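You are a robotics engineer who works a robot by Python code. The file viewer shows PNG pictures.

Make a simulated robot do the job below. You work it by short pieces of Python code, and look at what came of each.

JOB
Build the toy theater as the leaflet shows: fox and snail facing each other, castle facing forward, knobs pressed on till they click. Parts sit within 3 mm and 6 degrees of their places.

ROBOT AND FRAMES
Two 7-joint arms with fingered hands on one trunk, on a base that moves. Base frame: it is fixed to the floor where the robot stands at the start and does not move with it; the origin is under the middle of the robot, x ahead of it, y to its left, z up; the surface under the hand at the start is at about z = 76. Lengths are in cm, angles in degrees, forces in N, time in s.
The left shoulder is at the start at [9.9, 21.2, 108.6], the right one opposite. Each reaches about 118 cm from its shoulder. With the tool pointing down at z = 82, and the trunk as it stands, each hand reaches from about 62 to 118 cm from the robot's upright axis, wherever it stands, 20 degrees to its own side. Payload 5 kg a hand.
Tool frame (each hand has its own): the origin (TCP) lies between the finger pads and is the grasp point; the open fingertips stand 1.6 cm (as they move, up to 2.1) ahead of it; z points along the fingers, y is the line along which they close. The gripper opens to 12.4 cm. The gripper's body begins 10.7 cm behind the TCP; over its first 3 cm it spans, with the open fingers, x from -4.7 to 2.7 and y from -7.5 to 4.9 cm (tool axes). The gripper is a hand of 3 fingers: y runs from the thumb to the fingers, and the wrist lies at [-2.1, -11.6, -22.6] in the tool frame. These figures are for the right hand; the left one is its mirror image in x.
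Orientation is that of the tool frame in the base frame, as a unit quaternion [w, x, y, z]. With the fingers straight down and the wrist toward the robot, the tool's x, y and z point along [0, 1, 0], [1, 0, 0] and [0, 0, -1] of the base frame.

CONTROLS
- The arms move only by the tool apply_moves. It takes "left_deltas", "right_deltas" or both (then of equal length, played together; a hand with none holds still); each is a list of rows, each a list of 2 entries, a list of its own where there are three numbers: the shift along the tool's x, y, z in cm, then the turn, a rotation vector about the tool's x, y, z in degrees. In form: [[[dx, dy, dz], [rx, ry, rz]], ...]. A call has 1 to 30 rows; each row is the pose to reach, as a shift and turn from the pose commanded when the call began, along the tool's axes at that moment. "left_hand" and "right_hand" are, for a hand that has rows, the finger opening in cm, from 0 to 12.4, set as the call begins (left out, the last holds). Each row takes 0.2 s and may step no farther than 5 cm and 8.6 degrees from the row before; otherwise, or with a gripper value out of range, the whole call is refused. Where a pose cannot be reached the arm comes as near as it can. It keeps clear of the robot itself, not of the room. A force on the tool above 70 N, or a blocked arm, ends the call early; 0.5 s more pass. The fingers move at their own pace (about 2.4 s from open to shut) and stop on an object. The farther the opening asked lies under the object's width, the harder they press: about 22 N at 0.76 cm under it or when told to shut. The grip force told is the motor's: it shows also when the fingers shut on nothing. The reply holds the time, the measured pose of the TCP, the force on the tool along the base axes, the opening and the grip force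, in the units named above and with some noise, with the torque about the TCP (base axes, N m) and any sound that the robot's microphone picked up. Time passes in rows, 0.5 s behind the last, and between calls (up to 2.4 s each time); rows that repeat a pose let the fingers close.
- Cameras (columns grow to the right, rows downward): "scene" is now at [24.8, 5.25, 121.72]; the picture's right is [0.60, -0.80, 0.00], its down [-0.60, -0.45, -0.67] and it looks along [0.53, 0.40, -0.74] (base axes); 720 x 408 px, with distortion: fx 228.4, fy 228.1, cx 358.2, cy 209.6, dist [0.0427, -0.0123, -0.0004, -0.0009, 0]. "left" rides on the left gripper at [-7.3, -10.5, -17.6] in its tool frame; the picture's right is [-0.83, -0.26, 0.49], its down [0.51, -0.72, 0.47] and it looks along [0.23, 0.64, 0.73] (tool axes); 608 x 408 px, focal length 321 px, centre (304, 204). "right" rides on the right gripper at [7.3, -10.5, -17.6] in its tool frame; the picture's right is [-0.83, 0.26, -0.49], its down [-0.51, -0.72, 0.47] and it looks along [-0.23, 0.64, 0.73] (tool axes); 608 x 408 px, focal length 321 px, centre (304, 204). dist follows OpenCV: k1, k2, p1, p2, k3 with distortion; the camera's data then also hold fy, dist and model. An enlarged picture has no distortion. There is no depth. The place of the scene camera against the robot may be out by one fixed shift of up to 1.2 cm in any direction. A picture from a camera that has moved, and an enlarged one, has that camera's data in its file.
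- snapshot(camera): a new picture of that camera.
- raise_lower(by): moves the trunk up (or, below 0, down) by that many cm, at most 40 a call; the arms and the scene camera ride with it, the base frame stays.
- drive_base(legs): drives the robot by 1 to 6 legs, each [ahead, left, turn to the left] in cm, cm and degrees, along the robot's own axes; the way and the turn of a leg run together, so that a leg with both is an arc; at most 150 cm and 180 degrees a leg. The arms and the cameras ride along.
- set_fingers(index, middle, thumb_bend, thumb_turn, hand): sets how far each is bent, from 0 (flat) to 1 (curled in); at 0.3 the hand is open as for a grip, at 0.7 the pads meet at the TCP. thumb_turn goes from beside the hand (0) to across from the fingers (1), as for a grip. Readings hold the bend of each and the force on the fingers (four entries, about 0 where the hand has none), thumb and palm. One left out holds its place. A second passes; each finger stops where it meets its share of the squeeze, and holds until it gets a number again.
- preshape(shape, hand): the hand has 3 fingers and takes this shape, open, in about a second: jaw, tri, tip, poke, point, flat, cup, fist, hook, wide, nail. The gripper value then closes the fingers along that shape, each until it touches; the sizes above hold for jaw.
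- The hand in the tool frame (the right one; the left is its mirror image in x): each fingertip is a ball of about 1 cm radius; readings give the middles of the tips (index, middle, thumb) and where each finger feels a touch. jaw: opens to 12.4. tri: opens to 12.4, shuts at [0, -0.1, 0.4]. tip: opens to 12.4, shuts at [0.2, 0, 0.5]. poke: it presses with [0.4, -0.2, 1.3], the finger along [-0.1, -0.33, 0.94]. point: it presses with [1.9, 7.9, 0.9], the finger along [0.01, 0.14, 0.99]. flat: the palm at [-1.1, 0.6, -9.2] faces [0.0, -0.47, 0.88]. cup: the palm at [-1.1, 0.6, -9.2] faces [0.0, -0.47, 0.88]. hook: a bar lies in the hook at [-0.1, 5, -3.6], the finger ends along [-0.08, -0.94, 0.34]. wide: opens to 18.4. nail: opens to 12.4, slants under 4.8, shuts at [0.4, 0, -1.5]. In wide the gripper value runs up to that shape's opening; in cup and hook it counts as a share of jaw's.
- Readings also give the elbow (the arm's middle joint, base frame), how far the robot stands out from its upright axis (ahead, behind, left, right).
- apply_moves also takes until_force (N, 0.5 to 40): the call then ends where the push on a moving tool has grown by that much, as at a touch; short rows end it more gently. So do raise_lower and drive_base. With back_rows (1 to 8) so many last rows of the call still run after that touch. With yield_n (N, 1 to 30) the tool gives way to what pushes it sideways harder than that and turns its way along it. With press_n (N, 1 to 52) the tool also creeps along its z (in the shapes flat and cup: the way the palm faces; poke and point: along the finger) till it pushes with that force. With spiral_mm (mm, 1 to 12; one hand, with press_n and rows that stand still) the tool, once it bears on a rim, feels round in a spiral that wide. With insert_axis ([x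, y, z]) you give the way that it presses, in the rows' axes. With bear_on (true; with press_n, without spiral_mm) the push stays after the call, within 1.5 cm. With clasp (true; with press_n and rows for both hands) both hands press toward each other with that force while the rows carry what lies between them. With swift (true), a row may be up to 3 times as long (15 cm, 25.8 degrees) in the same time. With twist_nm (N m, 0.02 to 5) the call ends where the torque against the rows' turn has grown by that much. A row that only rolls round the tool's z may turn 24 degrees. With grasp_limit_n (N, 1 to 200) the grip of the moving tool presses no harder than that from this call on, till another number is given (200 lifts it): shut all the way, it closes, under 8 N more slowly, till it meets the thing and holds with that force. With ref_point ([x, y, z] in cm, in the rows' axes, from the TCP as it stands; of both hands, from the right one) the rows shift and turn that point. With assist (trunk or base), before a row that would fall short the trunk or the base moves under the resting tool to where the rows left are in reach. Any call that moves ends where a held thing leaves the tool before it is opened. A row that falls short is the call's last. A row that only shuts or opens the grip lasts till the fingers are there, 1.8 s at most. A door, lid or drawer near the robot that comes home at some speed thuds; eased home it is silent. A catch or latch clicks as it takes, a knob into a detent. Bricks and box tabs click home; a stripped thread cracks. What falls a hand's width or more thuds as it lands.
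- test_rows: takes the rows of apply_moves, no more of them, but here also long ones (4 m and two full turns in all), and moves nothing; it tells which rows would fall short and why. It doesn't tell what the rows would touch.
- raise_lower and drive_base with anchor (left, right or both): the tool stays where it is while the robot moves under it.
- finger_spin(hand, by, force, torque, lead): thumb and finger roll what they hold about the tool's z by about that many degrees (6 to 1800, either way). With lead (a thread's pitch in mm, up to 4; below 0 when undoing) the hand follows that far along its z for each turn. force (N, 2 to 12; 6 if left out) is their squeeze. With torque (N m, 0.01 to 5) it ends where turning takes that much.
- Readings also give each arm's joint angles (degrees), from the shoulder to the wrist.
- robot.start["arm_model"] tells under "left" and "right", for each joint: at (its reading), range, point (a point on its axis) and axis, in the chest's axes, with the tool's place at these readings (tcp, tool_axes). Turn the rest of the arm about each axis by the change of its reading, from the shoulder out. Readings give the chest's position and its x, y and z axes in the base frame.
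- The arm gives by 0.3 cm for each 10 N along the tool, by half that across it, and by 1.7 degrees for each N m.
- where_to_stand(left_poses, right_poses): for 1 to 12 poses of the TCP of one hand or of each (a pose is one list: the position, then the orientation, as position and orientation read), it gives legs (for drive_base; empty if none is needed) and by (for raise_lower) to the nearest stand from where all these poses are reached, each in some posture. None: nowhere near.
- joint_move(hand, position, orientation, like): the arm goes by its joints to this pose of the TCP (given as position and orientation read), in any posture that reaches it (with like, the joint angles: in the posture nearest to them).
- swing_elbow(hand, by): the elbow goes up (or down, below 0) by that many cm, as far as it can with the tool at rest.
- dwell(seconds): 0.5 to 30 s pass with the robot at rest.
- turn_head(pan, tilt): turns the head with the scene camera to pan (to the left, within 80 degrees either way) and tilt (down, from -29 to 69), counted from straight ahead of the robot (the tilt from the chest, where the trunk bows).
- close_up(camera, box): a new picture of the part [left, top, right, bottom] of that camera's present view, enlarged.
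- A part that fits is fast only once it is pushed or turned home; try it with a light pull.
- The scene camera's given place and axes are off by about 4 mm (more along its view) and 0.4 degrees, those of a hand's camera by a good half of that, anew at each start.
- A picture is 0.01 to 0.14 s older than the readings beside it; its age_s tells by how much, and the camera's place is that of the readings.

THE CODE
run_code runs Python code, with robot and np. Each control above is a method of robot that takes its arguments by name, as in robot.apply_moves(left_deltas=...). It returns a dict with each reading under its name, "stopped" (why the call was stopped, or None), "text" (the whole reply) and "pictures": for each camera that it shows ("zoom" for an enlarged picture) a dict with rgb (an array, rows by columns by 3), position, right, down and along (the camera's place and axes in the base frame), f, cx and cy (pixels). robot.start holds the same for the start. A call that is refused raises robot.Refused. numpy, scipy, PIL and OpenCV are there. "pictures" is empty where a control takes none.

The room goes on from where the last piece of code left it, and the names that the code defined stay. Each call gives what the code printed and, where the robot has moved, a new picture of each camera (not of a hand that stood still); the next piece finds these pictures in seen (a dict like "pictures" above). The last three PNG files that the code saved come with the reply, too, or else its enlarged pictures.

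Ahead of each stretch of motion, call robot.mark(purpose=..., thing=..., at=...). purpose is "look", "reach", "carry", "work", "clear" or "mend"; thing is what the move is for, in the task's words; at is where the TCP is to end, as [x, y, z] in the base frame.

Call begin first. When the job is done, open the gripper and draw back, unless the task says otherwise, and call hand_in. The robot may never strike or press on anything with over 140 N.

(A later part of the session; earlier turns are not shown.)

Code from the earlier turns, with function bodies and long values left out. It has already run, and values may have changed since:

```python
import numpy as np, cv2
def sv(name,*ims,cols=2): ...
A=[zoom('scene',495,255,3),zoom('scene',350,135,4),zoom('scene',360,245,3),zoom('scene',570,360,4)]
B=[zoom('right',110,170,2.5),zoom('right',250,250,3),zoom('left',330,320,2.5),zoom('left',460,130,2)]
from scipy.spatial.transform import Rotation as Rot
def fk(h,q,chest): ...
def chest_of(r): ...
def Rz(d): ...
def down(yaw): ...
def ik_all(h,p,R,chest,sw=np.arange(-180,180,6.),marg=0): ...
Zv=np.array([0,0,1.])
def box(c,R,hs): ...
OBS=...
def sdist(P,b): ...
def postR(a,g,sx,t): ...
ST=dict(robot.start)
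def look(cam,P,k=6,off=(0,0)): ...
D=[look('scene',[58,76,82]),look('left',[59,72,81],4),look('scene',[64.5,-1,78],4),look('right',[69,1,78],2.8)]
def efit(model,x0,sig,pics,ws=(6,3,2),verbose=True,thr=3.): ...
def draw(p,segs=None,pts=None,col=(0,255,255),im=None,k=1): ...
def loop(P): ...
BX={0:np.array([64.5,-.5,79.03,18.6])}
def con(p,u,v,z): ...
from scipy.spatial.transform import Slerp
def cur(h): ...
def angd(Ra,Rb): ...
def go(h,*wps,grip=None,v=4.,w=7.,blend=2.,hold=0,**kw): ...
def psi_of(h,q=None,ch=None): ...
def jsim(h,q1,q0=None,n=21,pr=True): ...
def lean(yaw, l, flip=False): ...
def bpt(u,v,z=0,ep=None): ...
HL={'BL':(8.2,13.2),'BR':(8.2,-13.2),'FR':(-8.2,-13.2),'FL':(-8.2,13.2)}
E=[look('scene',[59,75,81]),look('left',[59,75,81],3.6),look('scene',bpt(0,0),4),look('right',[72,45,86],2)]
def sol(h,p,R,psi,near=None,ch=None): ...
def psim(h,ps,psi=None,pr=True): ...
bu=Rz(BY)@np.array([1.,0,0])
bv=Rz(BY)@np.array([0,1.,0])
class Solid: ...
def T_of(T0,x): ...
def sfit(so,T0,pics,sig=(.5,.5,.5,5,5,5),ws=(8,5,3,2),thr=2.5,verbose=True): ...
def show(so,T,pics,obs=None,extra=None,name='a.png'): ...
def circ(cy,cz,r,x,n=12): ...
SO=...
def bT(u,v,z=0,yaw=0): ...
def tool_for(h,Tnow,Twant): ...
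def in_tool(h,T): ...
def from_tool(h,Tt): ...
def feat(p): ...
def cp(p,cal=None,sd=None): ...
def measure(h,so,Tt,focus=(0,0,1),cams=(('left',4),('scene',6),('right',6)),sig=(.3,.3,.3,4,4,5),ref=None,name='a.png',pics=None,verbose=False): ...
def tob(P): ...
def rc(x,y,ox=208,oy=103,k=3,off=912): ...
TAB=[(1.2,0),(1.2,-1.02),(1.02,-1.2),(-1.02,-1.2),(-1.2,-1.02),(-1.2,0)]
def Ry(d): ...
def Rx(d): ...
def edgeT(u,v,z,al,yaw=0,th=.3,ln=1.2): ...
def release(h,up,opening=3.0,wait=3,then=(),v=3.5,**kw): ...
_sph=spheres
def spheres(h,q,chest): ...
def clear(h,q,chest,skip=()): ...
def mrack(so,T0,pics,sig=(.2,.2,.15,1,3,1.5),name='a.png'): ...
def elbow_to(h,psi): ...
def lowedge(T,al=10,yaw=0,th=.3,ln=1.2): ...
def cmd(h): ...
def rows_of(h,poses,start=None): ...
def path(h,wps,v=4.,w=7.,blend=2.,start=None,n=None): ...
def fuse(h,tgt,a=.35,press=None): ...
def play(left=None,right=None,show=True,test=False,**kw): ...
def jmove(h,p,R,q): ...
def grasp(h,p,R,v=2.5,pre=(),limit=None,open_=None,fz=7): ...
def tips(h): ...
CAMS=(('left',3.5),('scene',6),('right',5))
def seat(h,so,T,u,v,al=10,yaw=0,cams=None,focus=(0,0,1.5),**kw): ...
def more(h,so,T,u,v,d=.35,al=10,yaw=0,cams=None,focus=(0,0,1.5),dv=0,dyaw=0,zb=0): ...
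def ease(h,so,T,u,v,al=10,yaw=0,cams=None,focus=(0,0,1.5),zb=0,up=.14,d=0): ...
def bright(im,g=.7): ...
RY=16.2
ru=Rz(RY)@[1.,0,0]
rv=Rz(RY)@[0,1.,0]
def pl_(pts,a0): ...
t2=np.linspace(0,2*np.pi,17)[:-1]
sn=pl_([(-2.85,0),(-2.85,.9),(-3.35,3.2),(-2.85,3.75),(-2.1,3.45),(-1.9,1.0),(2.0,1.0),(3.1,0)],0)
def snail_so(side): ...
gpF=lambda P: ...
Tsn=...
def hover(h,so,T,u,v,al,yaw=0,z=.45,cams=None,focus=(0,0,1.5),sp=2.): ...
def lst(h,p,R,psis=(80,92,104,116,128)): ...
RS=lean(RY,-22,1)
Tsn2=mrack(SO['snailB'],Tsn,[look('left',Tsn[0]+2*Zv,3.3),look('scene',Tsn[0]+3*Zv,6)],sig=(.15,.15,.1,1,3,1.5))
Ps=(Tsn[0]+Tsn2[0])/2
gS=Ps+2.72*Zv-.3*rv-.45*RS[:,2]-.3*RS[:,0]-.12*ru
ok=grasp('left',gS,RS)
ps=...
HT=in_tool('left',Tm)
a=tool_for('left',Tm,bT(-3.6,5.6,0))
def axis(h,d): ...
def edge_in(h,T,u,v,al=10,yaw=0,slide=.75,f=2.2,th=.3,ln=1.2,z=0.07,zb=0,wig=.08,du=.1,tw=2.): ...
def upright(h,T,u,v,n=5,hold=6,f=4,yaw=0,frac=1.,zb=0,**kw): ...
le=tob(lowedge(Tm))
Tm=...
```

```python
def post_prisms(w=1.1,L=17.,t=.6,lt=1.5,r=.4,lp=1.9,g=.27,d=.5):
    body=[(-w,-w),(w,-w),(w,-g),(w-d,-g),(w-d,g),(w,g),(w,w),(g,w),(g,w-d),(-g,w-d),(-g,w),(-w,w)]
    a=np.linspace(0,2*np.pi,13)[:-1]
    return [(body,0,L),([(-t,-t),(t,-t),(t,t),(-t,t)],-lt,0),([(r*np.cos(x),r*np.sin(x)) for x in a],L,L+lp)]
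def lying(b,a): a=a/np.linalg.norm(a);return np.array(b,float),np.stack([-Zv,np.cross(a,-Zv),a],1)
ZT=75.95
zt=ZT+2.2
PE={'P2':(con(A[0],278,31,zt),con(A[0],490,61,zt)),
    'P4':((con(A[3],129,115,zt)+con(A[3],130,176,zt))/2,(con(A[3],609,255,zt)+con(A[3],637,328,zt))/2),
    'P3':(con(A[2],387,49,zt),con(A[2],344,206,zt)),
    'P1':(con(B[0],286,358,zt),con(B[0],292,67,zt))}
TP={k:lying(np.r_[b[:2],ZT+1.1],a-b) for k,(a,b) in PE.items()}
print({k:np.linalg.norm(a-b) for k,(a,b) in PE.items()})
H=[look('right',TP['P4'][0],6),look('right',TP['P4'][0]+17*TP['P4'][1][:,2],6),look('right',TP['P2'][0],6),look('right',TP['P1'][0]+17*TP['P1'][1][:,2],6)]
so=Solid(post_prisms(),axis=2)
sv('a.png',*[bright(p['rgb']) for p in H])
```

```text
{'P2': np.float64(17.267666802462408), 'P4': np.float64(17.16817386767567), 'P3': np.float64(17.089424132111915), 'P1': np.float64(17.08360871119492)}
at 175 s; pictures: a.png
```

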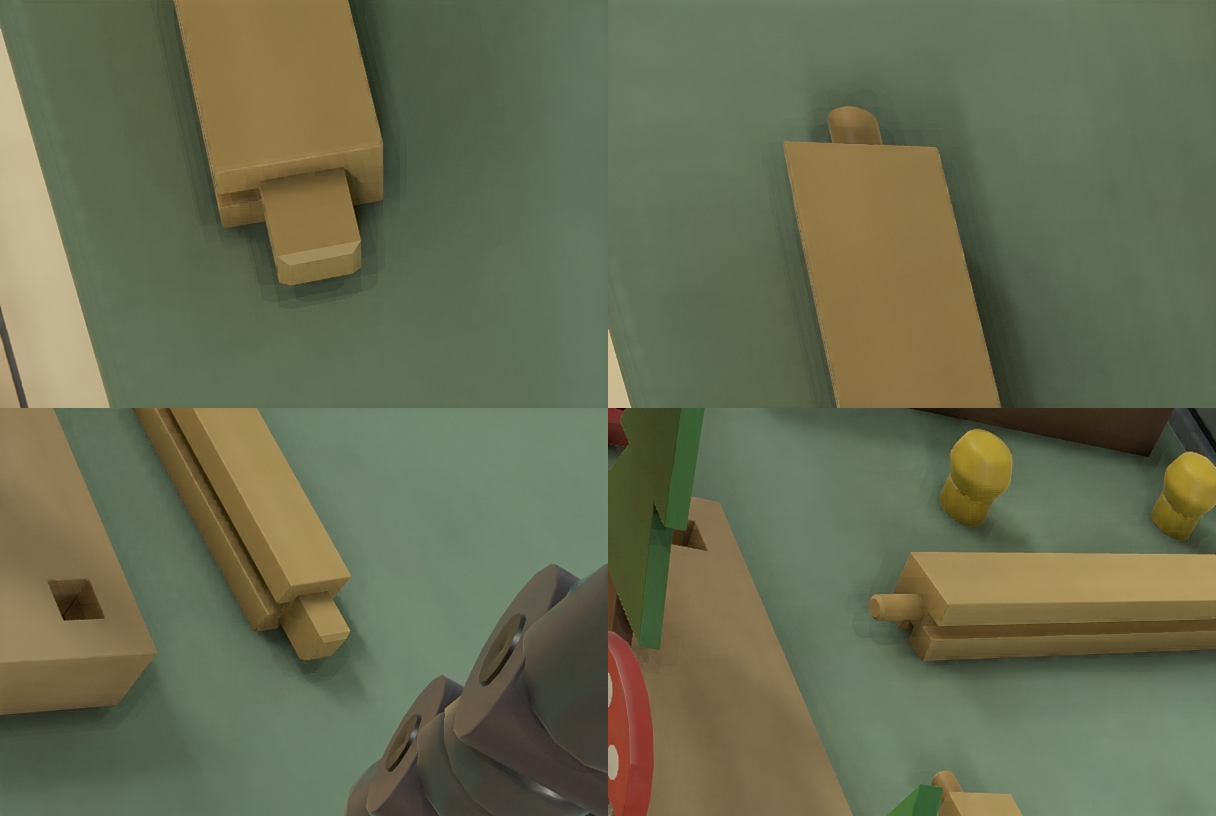

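```python
def post_segs(g):
    w,L,t,lt,r,lp,gw,d=g
    body=[(-w,-w),(w,-w),(w,-gw),(w-d,-gw),(w-d,gw),(w,gw),(w,w),(gw,w),(gw,w-d),(-gw,w-d),(-gw,w),(-w,w)]
    s=[loop([(x,y,z) for x,y in body]) for z in (0,L)]
    for k in range(6): s.append(np.array([[(x,y,L*k/6),(x,y,L*(k+1)/6)] for x,y in body]))
    sq=[(-t,-t),(t,-t),(t,t),(-t,t)]
    s+=[loop([(x,y,-lt+.15) for x,y in sq]),loop([(x*(t-.15)/t,y*(t-.15)/t,-lt) for x,y in sq]),loop([(x,y,0) for x,y in sq]),np.array([[(x,y,0),(x,y,-lt+.15)] for x,y in sq])]
    return np.concatenate(s)
def peg_segs(g,cam):
    w,L,t,lt,r,lp,gw,d=g;n=np.array([-cam[1],cam[0],0.]);n/=np.linalg.norm(n);a=np.linspace(0,2*np.pi,9)[:-1]
    return np.concatenate([np.array([[s*r*n+[0,0,L+.1],s*r*n+[0,0,L+lp-.15]] for s in(-1,1)]),loop([((r-.1)*np.cos(x),(r-.1)*np.sin(x),L+lp) for x in a])])
class Post(Solid):
    def __init__(s,g):
        w,L,t,lt,r,lp,gw,d=g;s.g=g;s.perm=[1,2,0];s.pr=[(np.array(p,float),a,b) for p,a,b in post_prisms(w,L,t,lt-.15,r,lp-.1,gw,d)];s.segs=post_segs(g)
GP=[1.1,17.1,.58,1.6,.4,1.8,.27,.5];so=Post(GP)
PP={'P4':[H[0],H[1],A[3],look('right',TP['P4'][0]+8*TP['P4'][1][:,2],2.2)],'P2':[H[2],D[3],B[1],E[2],A[0]],'P1':[H[3],B[0],E[3]],'P3':[A[2],D[2]]}
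LUMW=1
for k,pics in PP.items():
    TP[k],obs=sfit(so,TP[k],pics,sig=(.1,.4,.4,1.5,.01,.01),ws=(12,8,5,3,2),verbose=False)
    vis={id(p):so.vis(TP[k][1].T@(cp(p)['position']-TP[k][0])) for p in pics}
    def m(x,p):
        T=T_of(TP[k],x[:6]);return np.concatenate([post_segs(x[6:])[vis[id(p)]],peg_segs(x[6:],T[1].T@(cp(p)['position']-T[0]))])@T[1].T+T[0]
    x,obs=efit(m,np.r_[np.zeros(6),GP],[.1,.2,.2,1,0,0,.1,.2,.1,.3,.1,.4,.1,.1],pics,ws=(9,6,3,2),verbose=False);print(k,x[6:],[len(o) for o in obs],T_of(TP[k],x)[0])
    if k=='P4': im4=[draw(p,m(x,p)) for p in pics[:2]]
    if k in('P2','P1'): im4.append(draw(pics[0],m(x,pics[0])))
sv('a.png',*im4)
```

```text
P4 [ 1.14 17.31  0.53  1.55  0.41  1.79  0.    0.5 ] [131, 139, 293, 187] [ 54.92 -25.52  77.34]
P2 [ 1.1  17.01  0.6   1.65  0.29  1.8   0.25  0.48] [177, 143, 177, 105, 135] [84.91 -7.01 77.3 ]
P1 [ 1.19 16.73  0.6   1.63  0.4   1.81  0.28  0.59] [250, 137, 70] [90.8  27.53 77.3 ]
P3 [ 1.2  16.81  0.59  1.32  0.39  1.8   0.29  0.5 ] [66, 45] [48.27 22.91 77.11]
at 175 s; pictures: a.png
```

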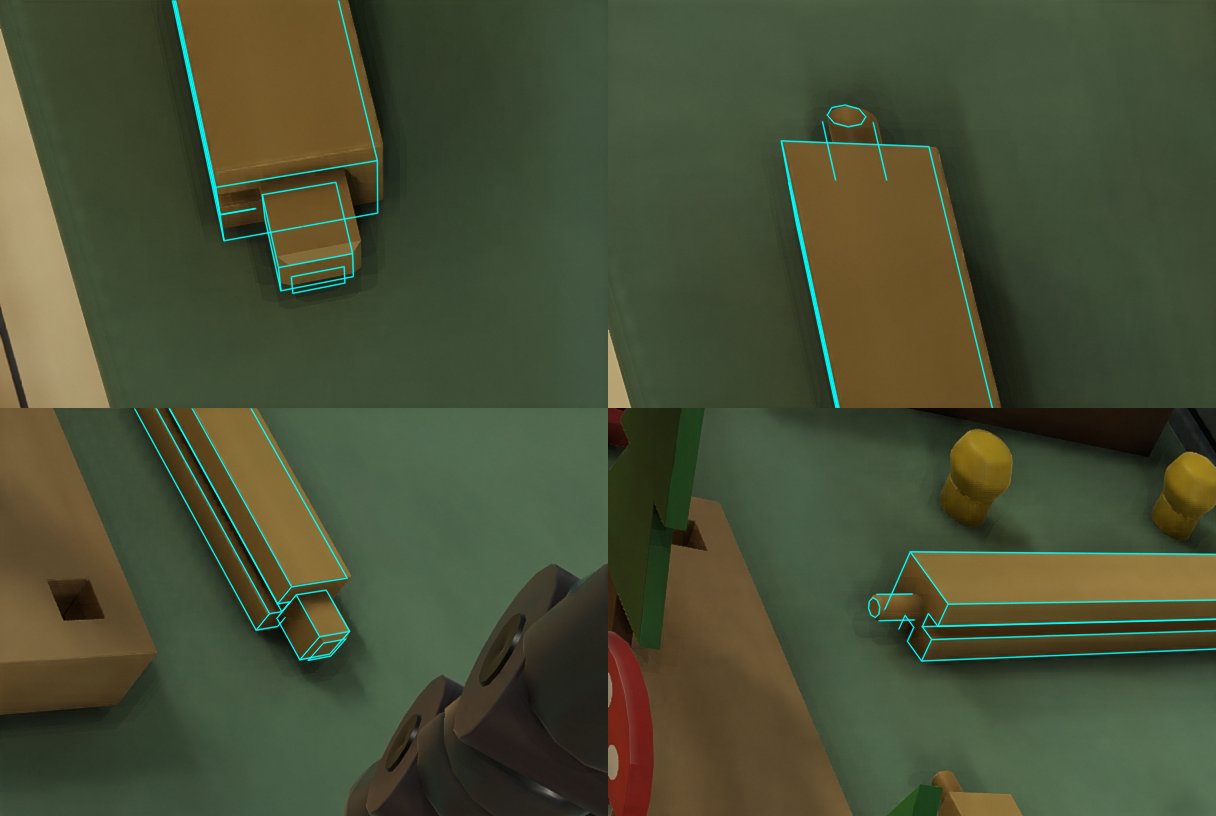

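```python
GP=[1.2,16.9,.59,1.6,.4,1.8,.28,.55];SO['post']=Post(GP);LUMW=.15
for k,pics in PP.items():
    T0=(np.r_[TP[k][0][:2],ZT+1.2],TP[k][1])
    TP[k],obs=sfit(SO['post'],T0,pics,sig=(.08,.4,.4,1.5,.01,.01),ws=(12,8,5,3,2),verbose=False);print(k,TP[k][0],np.degrees(np.arctan2(TP[k][1][1,2],TP[k][1][0,2])),[len(o) for o in obs])
BY=BX[0][3];bu=Rz(BY)@np.array([1.,0,0]);bv=Rz(BY)@np.array([0,1.,0]);GA={'FL':-bv,'FR':bu,'BR':bv,'BL':-bu}
def postT(c,z=0): g=GA[c];return bpt(*HL[c],z),np.stack([g,np.cross(Zv,g),Zv],1)
def pgrip(T,sx,t,s=7.,hh=.5):
    R=postR(T[1][:,2],T[1][:,0],sx,t);return T[0]+s*T[1][:,2]-hh*T[1][:,0]+.1*R[:,1],R
OBS['figs']=box(bpt(.3,0,5),Rz(BY),[4.3,10.7,5])
def lst(h,p,R,psis=(80,92,104,116,128),skip=()):
    for psi,q in ik_all(h,p,R,chest_of(ST),sw=np.array(psis,float)):
        if q[1]<90: print('  ',psi,np.round(q).astype(int),clear(h,q,chest_of(ST),skip))
for n,(p_,R_) in dict(P1=pgrip(TP['P1'],1,10),BL=pgrip(postT('BL'),1,10),P2=pgrip(TP['P2'],1,10),BR=pgrip(postT('BR'),1,10)).items():
    print(n);lst('right',p_,R_,(30,60,90,115))
```

```text
P4 [ 54.92 -25.39  77.12] 110.32873143788636 [132, 112, 322, 174]
P2 [84.87 -7.12 77.41] 114.60919871075996 [194, 112, 200, 133, 170]
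P1 [90.94 27.66 77.28] -147.38320012205543 [222, 125, 53]
P3 [48.06 22.64 77.22] 24.11865677795645 [81, 45]
P1
   30.0 [  61   14  -27   66 -116   84   95] (2.1, 'fore-figs')
   30.0 [ 61  14 -27  66  64 -84 -85] (2.1, 'fore-figs')
   60.0 [ 72  26 -57  66 -93  68  99] (7.1, 'fore-figs')
   60.0 [ 72  26 -57  66  87 -68 -81] (7.1, 'fore-figs')
   90.0 [ 89  30 -91  66 -66  52  95] (8.3, 'hand-table')
   90.0 [ 89  30 -91  66 114 -52 -85] (8.3, 'hand-table')
   115.0 [ 103   27 -119   66  -36   41   83] (8.3, 'hand-table')
   115.0 [ 103   27 -119   66  144  -41  -97] (8.3, 'hand-table')
BL
   90.0 [ 81  20 -89  39 -31 110 141] (3.7, 'tip-figs')
   90.0 [  81   20  -89   39  149 -110  -39] (3.7, 'tip-figs')
   115.0 [  89   18 -116   39  -11  107  133] (3.7, 'tip-figs')
P2
   30.0 [ 30  24 -12 108   9 -77  12] (1.2, 'fore-figs')
   60.0 [  41   46  -38  108 -161   70 -143] (3.2, 'cam-figs')
   60.0 [ 41  46 -38 108  19 -70  37] (3.2, 'cam-figs')
   90.0 [  74   58  -83  108 -155   61 -118] (3.2, 'cam-figs')
   90.0 [ 74  58 -83 108  25 -61  62] (3.2, 'cam-figs')
   115.0 [ 107   53 -126  108 -154   52  -95] (3.2, 'cam-figs')
   115.0 [ 107   53 -126  108   26  -52   85] (3.2, 'cam-figs')
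BR
   30.0 [ 17  24  22  89 103 -71   2] (3.5, 'fore-table')
   60.0 [ 11  43   3  89 -50  51 171] (3.7, 'tip-figs')
   60.0 [ 11  43   3  89 130 -51  -9] (3.7, 'tip-figs')
   90.0 [ 18  63 -24  89 -11  40 145] (3.7, 'tip-figs')
   115.0 [ 54  74 -78  89  27  43 117] (3.7, 'tip-figs')
   115.0 [  54   74  -78   89 -153  -43  -63] (3.7, 'tip-figs')
at 175 s; pictures: none, as the robot has not moved
```

```python
robot.mark(purpose='clear',thing='snail',at=[48,28,103])
p,R=cmd('left')
ps=[(p,R)]*3+path('left',[(p+6*Zv+1.5*bv,R,2.5),(np.array([54,14,99.]),Rz(-20)@lean(BY,10)),(np.array([48,28,103.]),down(-25))],v=4.5,blend=1.5);o=psim('left',ps)
r=play(left=ps,left_hand=3.2)
TT=18
g1=pgrip(TP['P1'],1,TT,hh=.55);pre=(g1[0]-13*g1[1][:,2],g1[1])
q=sol('right',*pre,95,near=[90,30,-91,70,114,-52,-85]);print(np.round(q));o=jsim('right',q)
lst('right',*pgrip(postT('BL'),1,TT),(70,85,100,115))
sv('a.png',look('scene',bpt(0,0,3),4.5),look('right',bpt(0,0,4),3))
```

```text
unreach 2 min (-3.9, 'fing-figs') psi [107, 107, 109, 115] end q [ 140.   45. -135.  143.   42.  -41.   82.] marg 1
t 179.9 None {}
  left p [48.0, 27.86, 102.74] F [0.6, 0.6, -0.7] gap 3.15 err [ 0.   -0.14 -0.26] 0.5 psi 107 (5.2, 'fing-leaf') [ 133   59 -125  143   55  -44   51]
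[100.  42. -97.  89. 110. -43. -73.]
min (4.4, 'fing-figs') [[70.2, -35.9, 98.2], [74.5, -26.9, 92.9], [78.2, -15.8, 89.4], [80.8, -3.5, 87.9], [81.9, 9.3, 88.3], [81.6, 21.8, 90.2]]
   70.0 [ 75  22 -68  47 -51 109 145] (3.7, 'tip-figs')
   70.0 [  75   22  -68   47  129 -109  -35] (3.7, 'tip-figs')
   85.0 [ 81  23 -84  47 -39 105 140] (3.7, 'tip-figs')
   85.0 [  81   23  -84   47  141 -105  -40] (3.7, 'tip-figs')
   100.0 [  87   23 -100   47  -27  101  135] (3.7, 'tip-figs')
   100.0 [  87   23 -100   47  153 -101  -45] (3.7, 'tip-figs')
   115.0 [  93   21 -116   47  -14   99  129] (3.7, 'tip-figs')
at 180 s; pictures: scene, left, a.png
```

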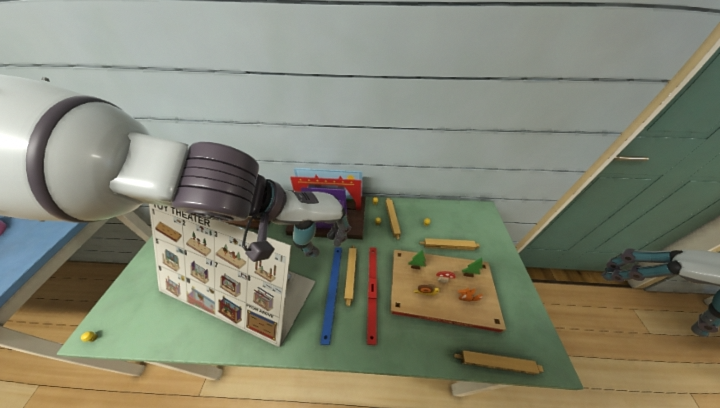

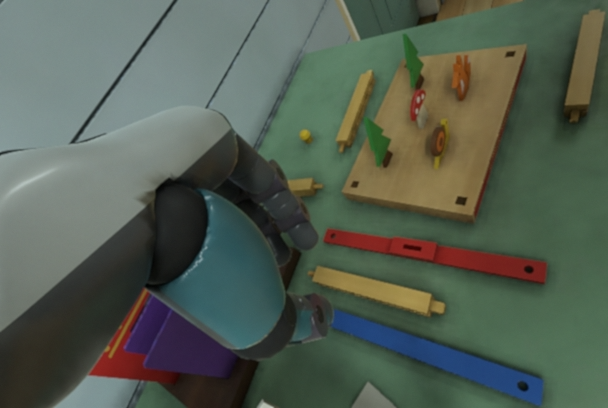

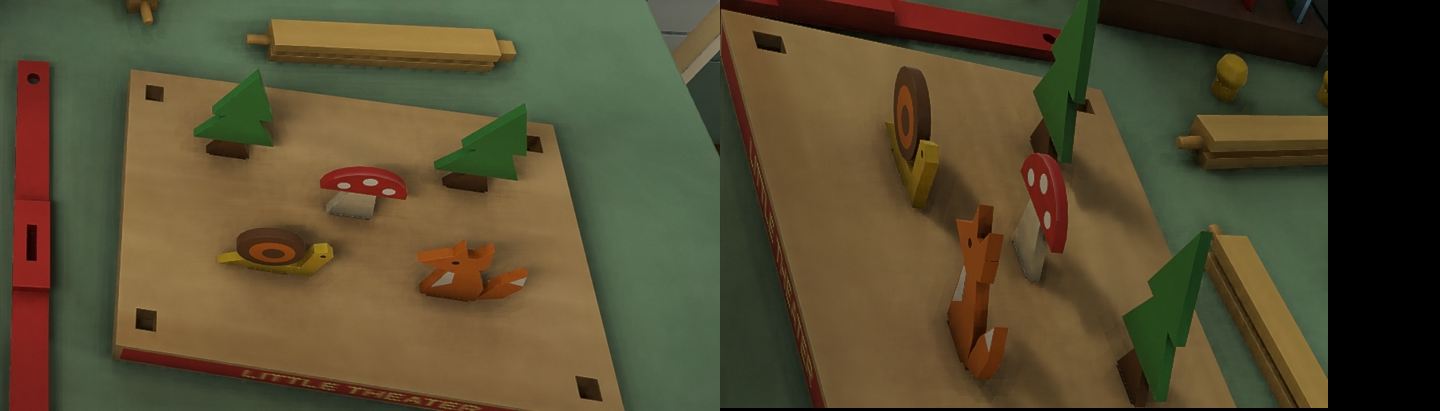

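```python
def spheres(h,q,chest):
    P,r,nm=_sph(h,q,chest);t,R,_,_=fk(h,q,chest);g=GAP.get(h) or ST[h+'_finger_gap']
    return np.vstack([P,t+R@[0,g/2+1,.3],t+R@[0,-g/2-1,.3],t+R@[0,0,-4.5]]),np.r_[r,1.2,1,3.5],nm+['tip','tip','fing']
GAP={}
def clear(h,q,chest,skip=()):
    P,r,nm=spheres(h,q,chest);best=(99,'')
    for k,b in OBS.items():
        if k in skip: continue
        d=sdist(P,b)-r
        if k=='table': d[-3:]=99
        i=d.argmin()
        if d[i]<best[0]: best=(round(float(d[i]),1),nm[i]+'-'+k)
    return best
pre=(g1[0]-14*g1[1][:,2]+7*Zv,g1[1])
q=sol('right',*pre,95,near=[90,30,-91,70,114,-52,-85]);print(np.round(q));o=jsim('right',q)
robot.mark(purpose='reach',thing='post',at=[float(x) for x in g1[0]])
if min(x[1][0] for x in o)>3:
    jmove('right',*pre,q)
    c=TP['P1'][0]+8*TP['P1'][1][:,2]
    pics=[look('right',c,2),look('scene',c,6)]
    T,obs=sfit(SO['post'],TP['P1'],pics,sig=(.08,.3,.3,1.5,.01,.01),ws=(9,6,3,2),verbose=False);print(T[0],TP['P1'][0],angd(T[1],TP['P1'][1]));show(SO['post'],T,pics,obs)
```

```text
[106.  44. -97.  93. 112. -46. -69.]
min (5.8, 'tip-panels') [[70.2, -35.9, 98.2], [74.4, -26.3, 94.1], [78.1, -14.9, 92.3], [80.6, -2.5, 92.6], [81.7, 9.9, 94.7], [81.4, 21.6, 98.1]]
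t 184.5 stopped None {}
  right p [81.39, 21.56, 98.05] F [-0.9, -0.3, -0.1] T [0.01, -0.03, -0.01] gap 12.39 gf 0.1 el [66.04, -31.44, 126.31] q [104.0, 43.7, -93.7, 93.0, 109.5, -48.0, -67.6]
  err [ 0.05 -0.08 -0.09] 0.35701149853460673 psi 93 (5.8, 'tip-panels')
[91.06 27.47 76.99] [90.94 27.66 77.28] 0.07589486993510695
at 185 s; pictures: scene, right, a.png
```

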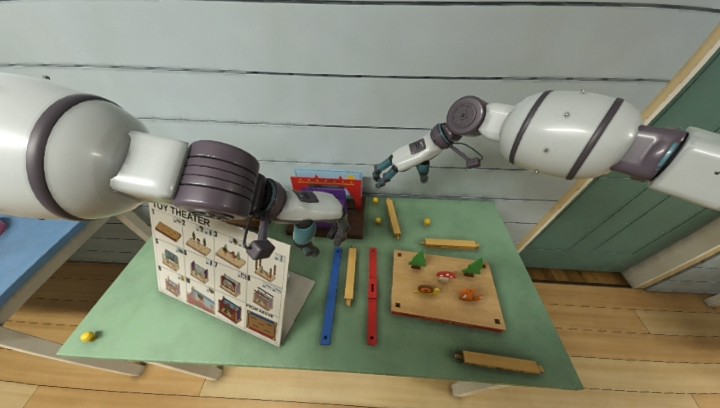

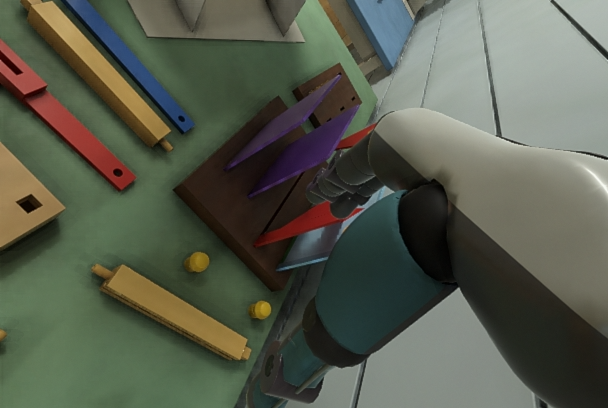

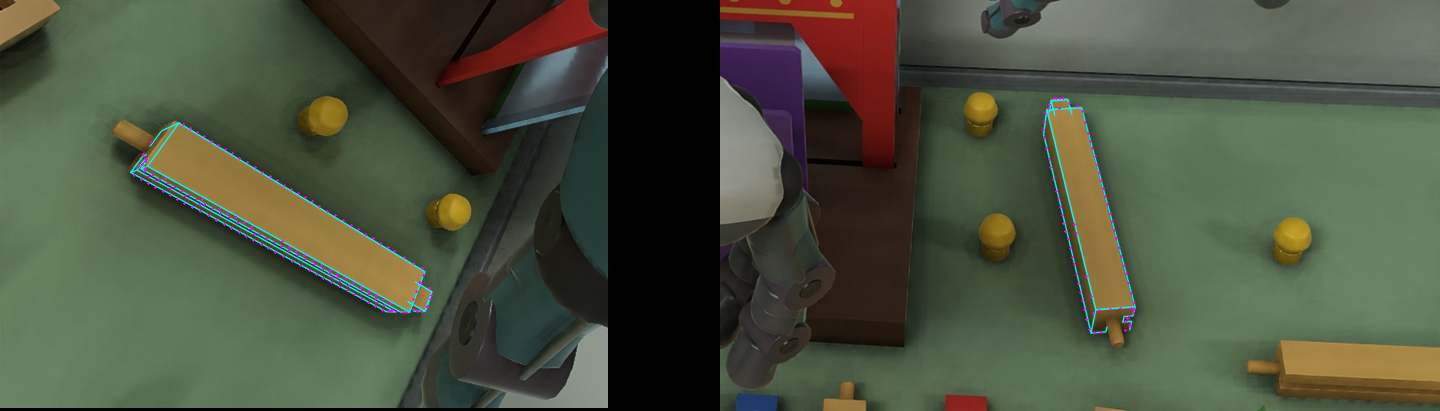

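```python
KEEP={'knobR':look('right',[84,30,77.5],4),'knobS':look('scene',[84,22,77.5],6),'panR':look('right',[74,42,86],2),'beamR':look('right',[60,27,77],2),'beamL':look('left',[52,23,77],1.7),'beamS':look('scene',[52,23,77],3.5)}
TP['P1']=(np.r_[(T[0]*.6+TP['P1'][0]*.4)[:2],ZT+1.2],T[1])
g1=pgrip(TP['P1'],1,TT,hh=.62)
GAP['right']=4
ps=path('right',[(g1[0]-5*g1[1][:,2],g1[1])],v=2.2,blend=1.5);o=psim('right',ps)
r=play(right=ps,right_hand=4.0)
ok=grasp('right',*g1,v=1.,fz=5)
sv('a.png',look('right',g1[0],3),look('scene',g1[0],6))
```

```text
unreach 0 min (8.7, 'tip-panels') psi [93, 93, 93] end q [ 92.  37. -94.  80. 111. -42. -80.] marg 51
t 186.8 None {}
  right p [83.74, 23.16, 82.76] F [-0.5, -0.2, -1.0] gap 4.11 err [-0.02  0.13  0.23] 0.3 psi 93 (8.7, 'tip-panels') [ 93  37 -94  80 111 -42 -80]
unreach 0 min (8.1, 'hand-table') psi [93, 93, 93] end q [ 90.  34. -94.  73. 113. -42. -86.] marg 51
t 189.4 None {}
  right p [85.04, 23.76, 77.88] F [-0.8, -0.1, 2.8] gap 3.94 err [-0.02 -0.11  0.11] 0.3 psi 92 (8.1, 'hand-table') [ 89  34 -93  73 112 -42 -86]
  gap 1.85 gf 7.5 F [-0.8, 1.8, 4.2]
  tips [[0.79, 2.02, 0.62], [-1.53, 2.1, 0.52], [-0.04, -2.36, 0.31]] ff [5.6, 0.1, 0.9]
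at 191 s; pictures: scene, right, a.png
```

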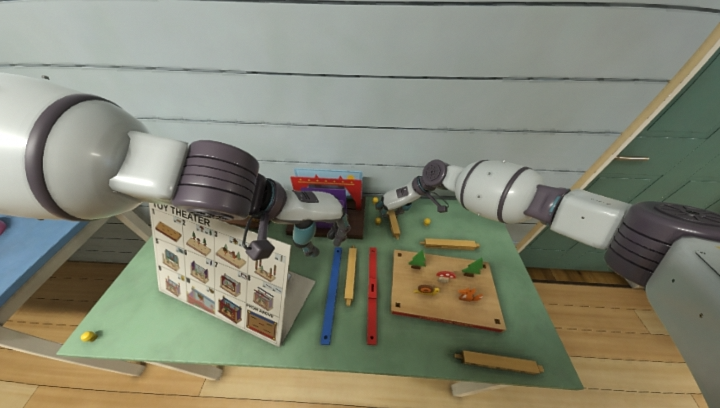

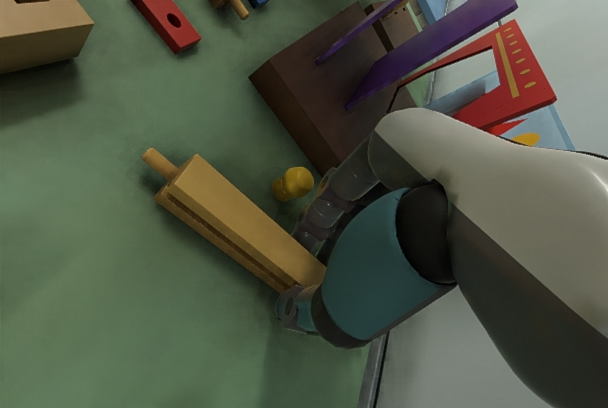

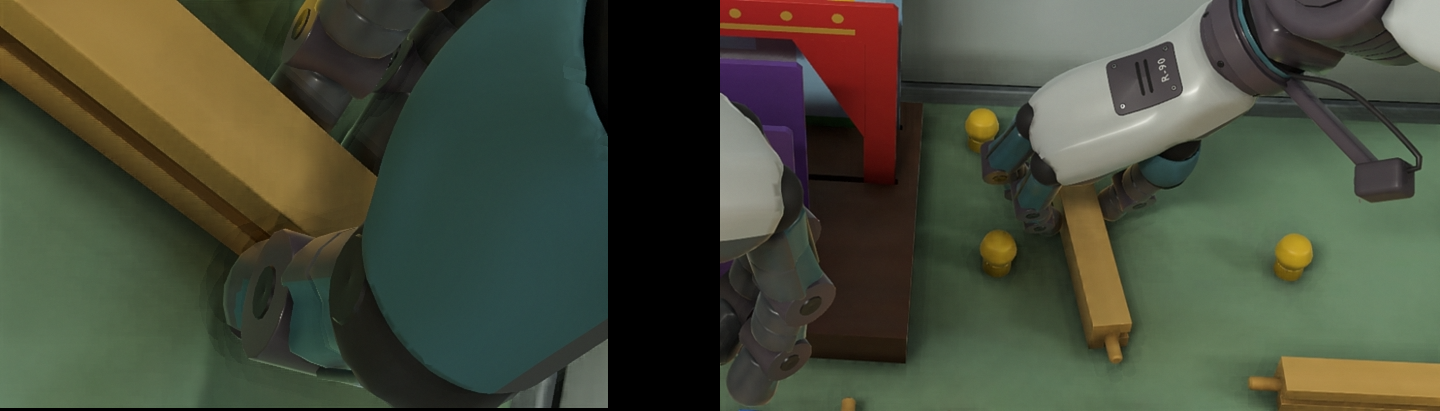

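```python
p,R=cmd('right')
r=play(right=[(p+.18*Zv,R)]*4,right_hand=0);tips('right');print(r.get('right_touch'),ST['right_grasp_force'])
print([np.round((cur('right')[0]+cur('right')[1]@np.array(t))[2]-ZT,2) for t in r.get('right_touch',[])])
```

```text
t 191.8 None {'right_mean force': [-0.43, 0.24, 0.98]}
  right p [84.95, 23.86, 78.01] F [0.6, 0.1, 0.5] gap 1.9 err [-0.02 -0.03 -0.03] 0.2 psi 92 (8.4, 'hand-table') [ 89  34 -93  73 112 -42 -86]
  tips [[0.76, 1.95, 0.47], [-1.52, 2.01, 0.45], [0.01, -2.0, 0.42]] ff [10.6, 5.2, 14.8]
[[0.89, 1.25, 0.64], [-1.63, 1.18, 0.37], [0.03, -1.23, 0.45]] 15.5
[np.float64(1.18), np.float64(2.21), np.float64(1.62)]
at 192 s; pictures: scene
```

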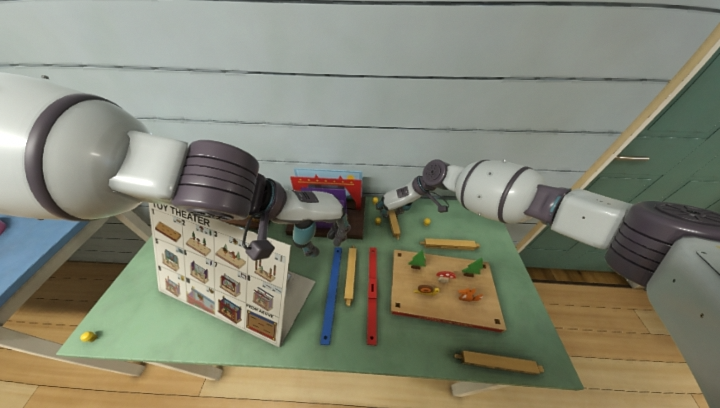

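```python
HT=in_tool('right',TP['P1'])
robot.mark(purpose='carry',thing='post',at=[float(x) for x in bpt(8.2,13.2,7)])
def held_clear(h,ps,HT,pts,rad):
    best=(99,'');pts=np.array(pts,float)
    for i,(p,R) in enumerate(ps):
        P=p+(HT[0]+pts@HT[1].T)@R.T
        for k,b in OBS.items():
            d=(sdist(P,b)-rad).min()
            if d<best[0] and not(i<2 and k=='table'): best=(round(float(d),1),k,i)
    return best
PPT=[(0,0,z) for z in np.linspace(-1,18,9)]
p0,R0c=cmd('right');a=tool_for('right',from_tool('right',HT),postT('BL',4.5))
ps=path('right',[(p0+2*Zv,R0c,1.),(p0+9*Zv+[0,-1,0],R0c),(a[0]+5*Zv+5*bu,Slerp([0,1],Rot.from_matrix([R0c,a[1]]))(.8).as_matrix()),a+(2.,)],v=3.5,w=7,blend=1.5)
print(len(ps),angd(R0c,a[1]));o=psim('right',ps,95);print(held_clear('right',ps,HT,PPT,1.7));print([np.round(x[1][3:]).astype(int).tolist() if x else None for x in o[::3]]);print(play(right=ps,test=True)[:100])
```

```text
20 90.82023538769553
unreach 0 min (3.2, 'wrist-wall') psi [93, 93, 93, 93, 93, 93, 93] end q [  87.   26.  -93.   53.  150. -101.  -39.] marg 14
(2.4, 'table', 2)
[[73, 113, -42, -86], [78, 112, -44, -81], [76, 119, -57, -74], [68, 128, -72, -66], [61, 137, -86, -56], [56, 145, -97, -46], [53, 149, -101, -39]]
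every row is in reach
right fingertips at the last pose, as now bent (base frame): [[67.7, 16.6, 91.
at 192 s; pictures: scene
```

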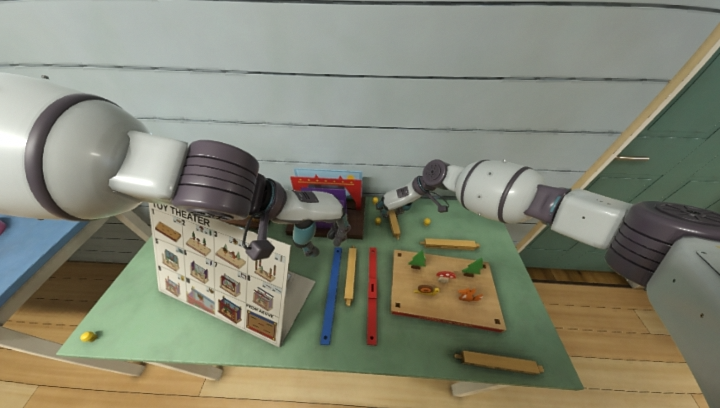

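```python
ps=path('right',[(p0+2*Zv,R0c,1.),(p0+9*Zv+[-1,-1,0],R0c),(a[0]+4*Zv+3*bu,Slerp([0,1],Rot.from_matrix([R0c,a[1]]))(.8).as_matrix()),a+(2.,)],v=3.5,w=7,blend=1.5)
o=psim('right',ps,95);print(held_clear('right',ps[1:],HT,PPT,1.7))
r=play(right=ps+[ps[-1]]);tips('right')
def pshow(T,c): W=postT(c);print('post',c,'tenon tip',tob(T[0]-1.6*T[1][:,2])-np.r_[HL[c],0],'rot',Rot.from_matrix(Rz(BY).T@T[1]@W[1].T@Rz(BY)).as_rotvec(degrees=True))
LUMW=.6
PC=(('left',3),('scene',5),('right',2))
Tm,G=measure('right',SO['post'],HT,sig=(.3,.3,.3,3,3,5),focus=(0,0,5),cams=PC);pshow(Tm,'BL')
```

```text
unreach 0 min (3.4, 'tip-figs') psi [93, 93, 93, 93, 93, 93, 93] end q [  87.   26.  -93.   53.  150. -101.  -39.] marg 14
(2.7, 'figs', 17)
t 196.2 None {}
  right p [68.9, 15.09, 90.43] F [-0.6, -0.2, -1.0] gap 1.9 err [-0.03  0.08 -0.11] 0.3 psi 92 (3.3, 'tip-figs') [  86   26  -92   53  149 -101  -38]
  tips [[0.89, 1.92, 0.51], [-1.54, 2.0, 0.31], [-0.08, -1.95, 0.33]] ff [10.2, 5.8, 16.0]
in board [ 8.34 13.67  4.63] [   0.54    1.6  -179.03] [211, 132, 167]
post BL tenon tip [0.15 0.49 3.04] rot [ 1.02 -0.34  0.96]
at 196 s; pictures: scene, right, a.png
```

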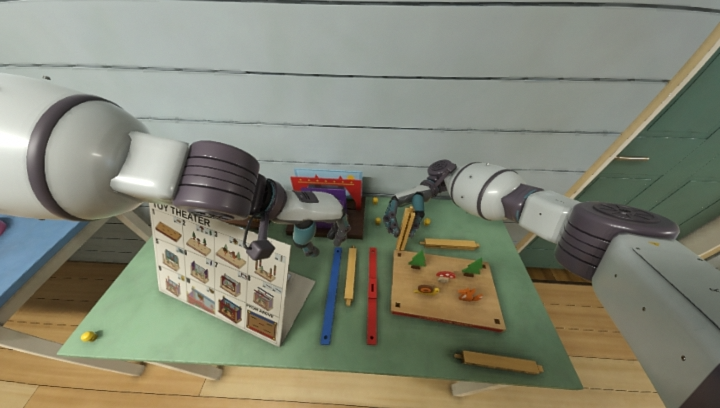

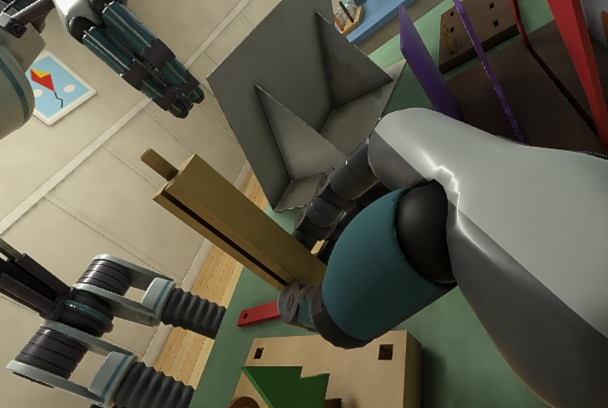

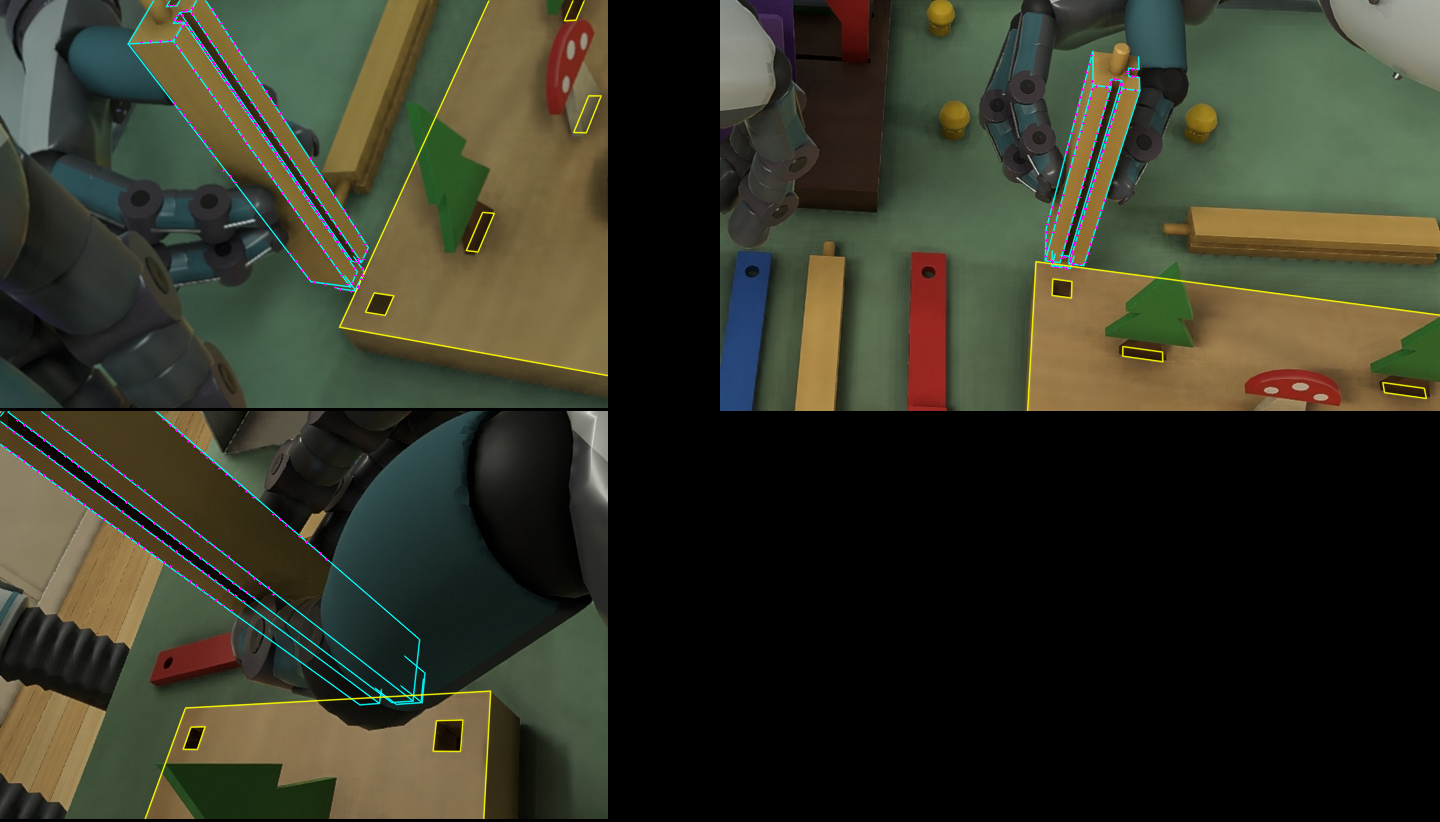

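```python
def post_hover(h,T,c,z=.4):
    HT=in_tool(h,T);a=tool_for(h,T,postT(c,1.6+z))
    go(h,(a[0]+.8*Zv,a[1],1.5),a+(.6,),blend=1,hold=1);tips(h)
    T,G=measure(h,SO['post'],HT,sig=(.12,.12,.15,1,1,2),focus=(0,0,4),cams=PC);pshow(T,c);return T
Tm=post_hover('right',Tm,'BL')
```

```text
t 197.3 None {}
  right p [68.97, 14.73, 87.56] F [0.3, 0.1, -0.3] gap 1.89 err [ 0.06  0.01 -0.23] 0.4 psi 92 (3.0, 'tip-figs') [  84   25  -91   50  148 -102  -40]
  tips [[0.98, 1.84, 0.55], [-1.54, 2.0, 0.31], [-0.04, -2.03, 0.4]] ff [9.8, 5.1, 14.8]
in board [ 8.2  13.16  1.81] [  -0.96    1.12 -179.72] [195, 123, 154]
post BL tenon tip [-0.02 -0.02  0.21] rot [0.72 0.61 0.27]
at 197 s; pictures: scene, right, a.png
```

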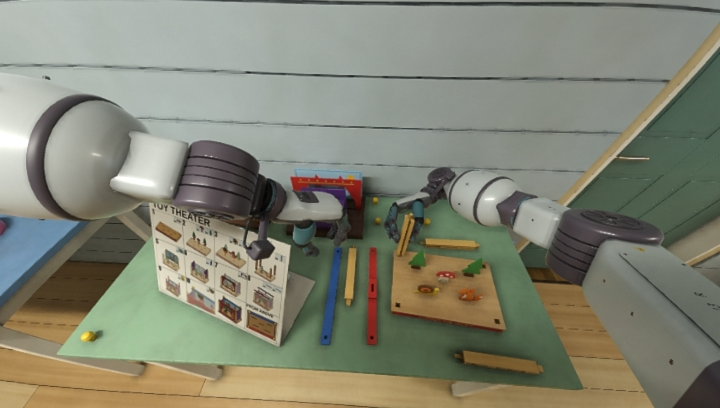

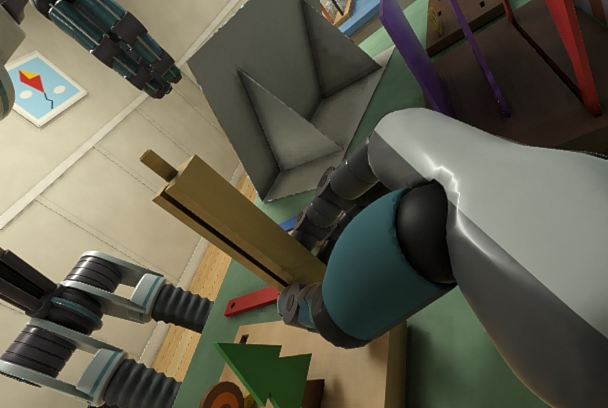

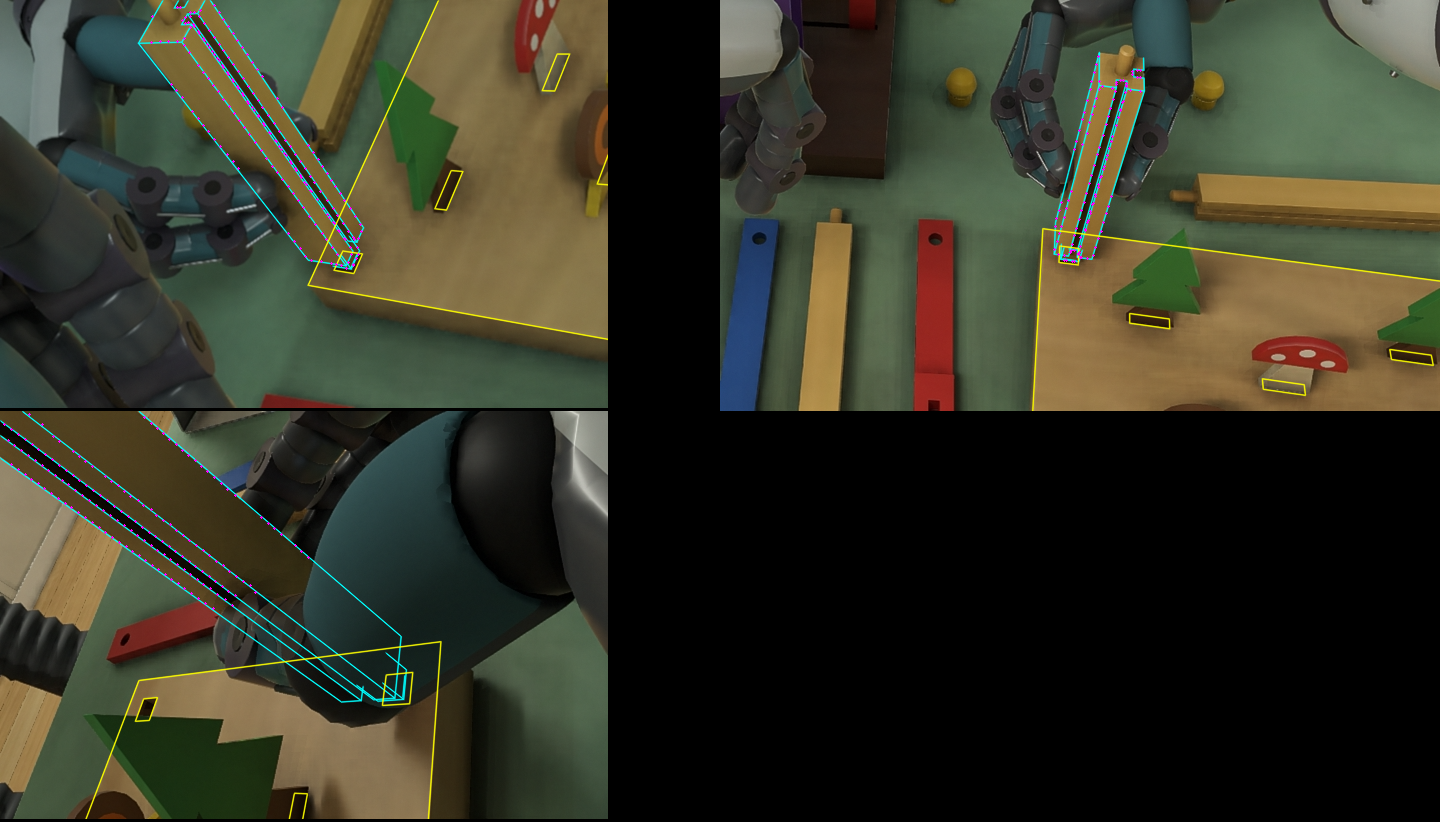

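```python
def post_in(h,T,c,f=3.5,n=13):
    HT=in_tool(h,T);z=tob(T[0])[2];a=tool_for(h,T,postT(c,z));z0=cur(h)[0][2]
    play(**{h:[a]*n},press_n=f,insert_axis=axis(h,-Zv));tips(h);print('sank',round(z0-cur(h)[0][2],2),'of',round(z,2))
    T,G=measure(h,SO['post'],HT,sig=(.15,.15,.2,1.5,1.5,2),focus=(0,0,5),cams=PC);pshow(T,c);return T
Tm=post_in('right',Tm,'BL')
```

```text
t 200.3 None {'right_mean force': [0.0, 0.27, -0.41]}
  right p [68.81, 14.93, 86.32] F [-0.1, 0.8, 0.0] gap 1.89 err [-0.05  0.11 -1.25] 0.3 psi 92 (2.9, 'tip-figs') [  84   25  -91   48  147 -101  -40]
  tips [[0.87, 1.95, 0.43], [-1.64, 1.93, 0.44], [0.07, -2.02, 0.44]] ff [9.5, 5.7, 15.0]
sank 1.24 of 1.81
in board [ 8.25 13.19  0.51] [ -0.43   1.79 178.04] [174, 120, 169]
post BL tenon tip [ 0.06 -0.04 -1.09] rot [-1.15 -0.27 -1.95]
at 200 s; pictures: scene, right, a.png
```

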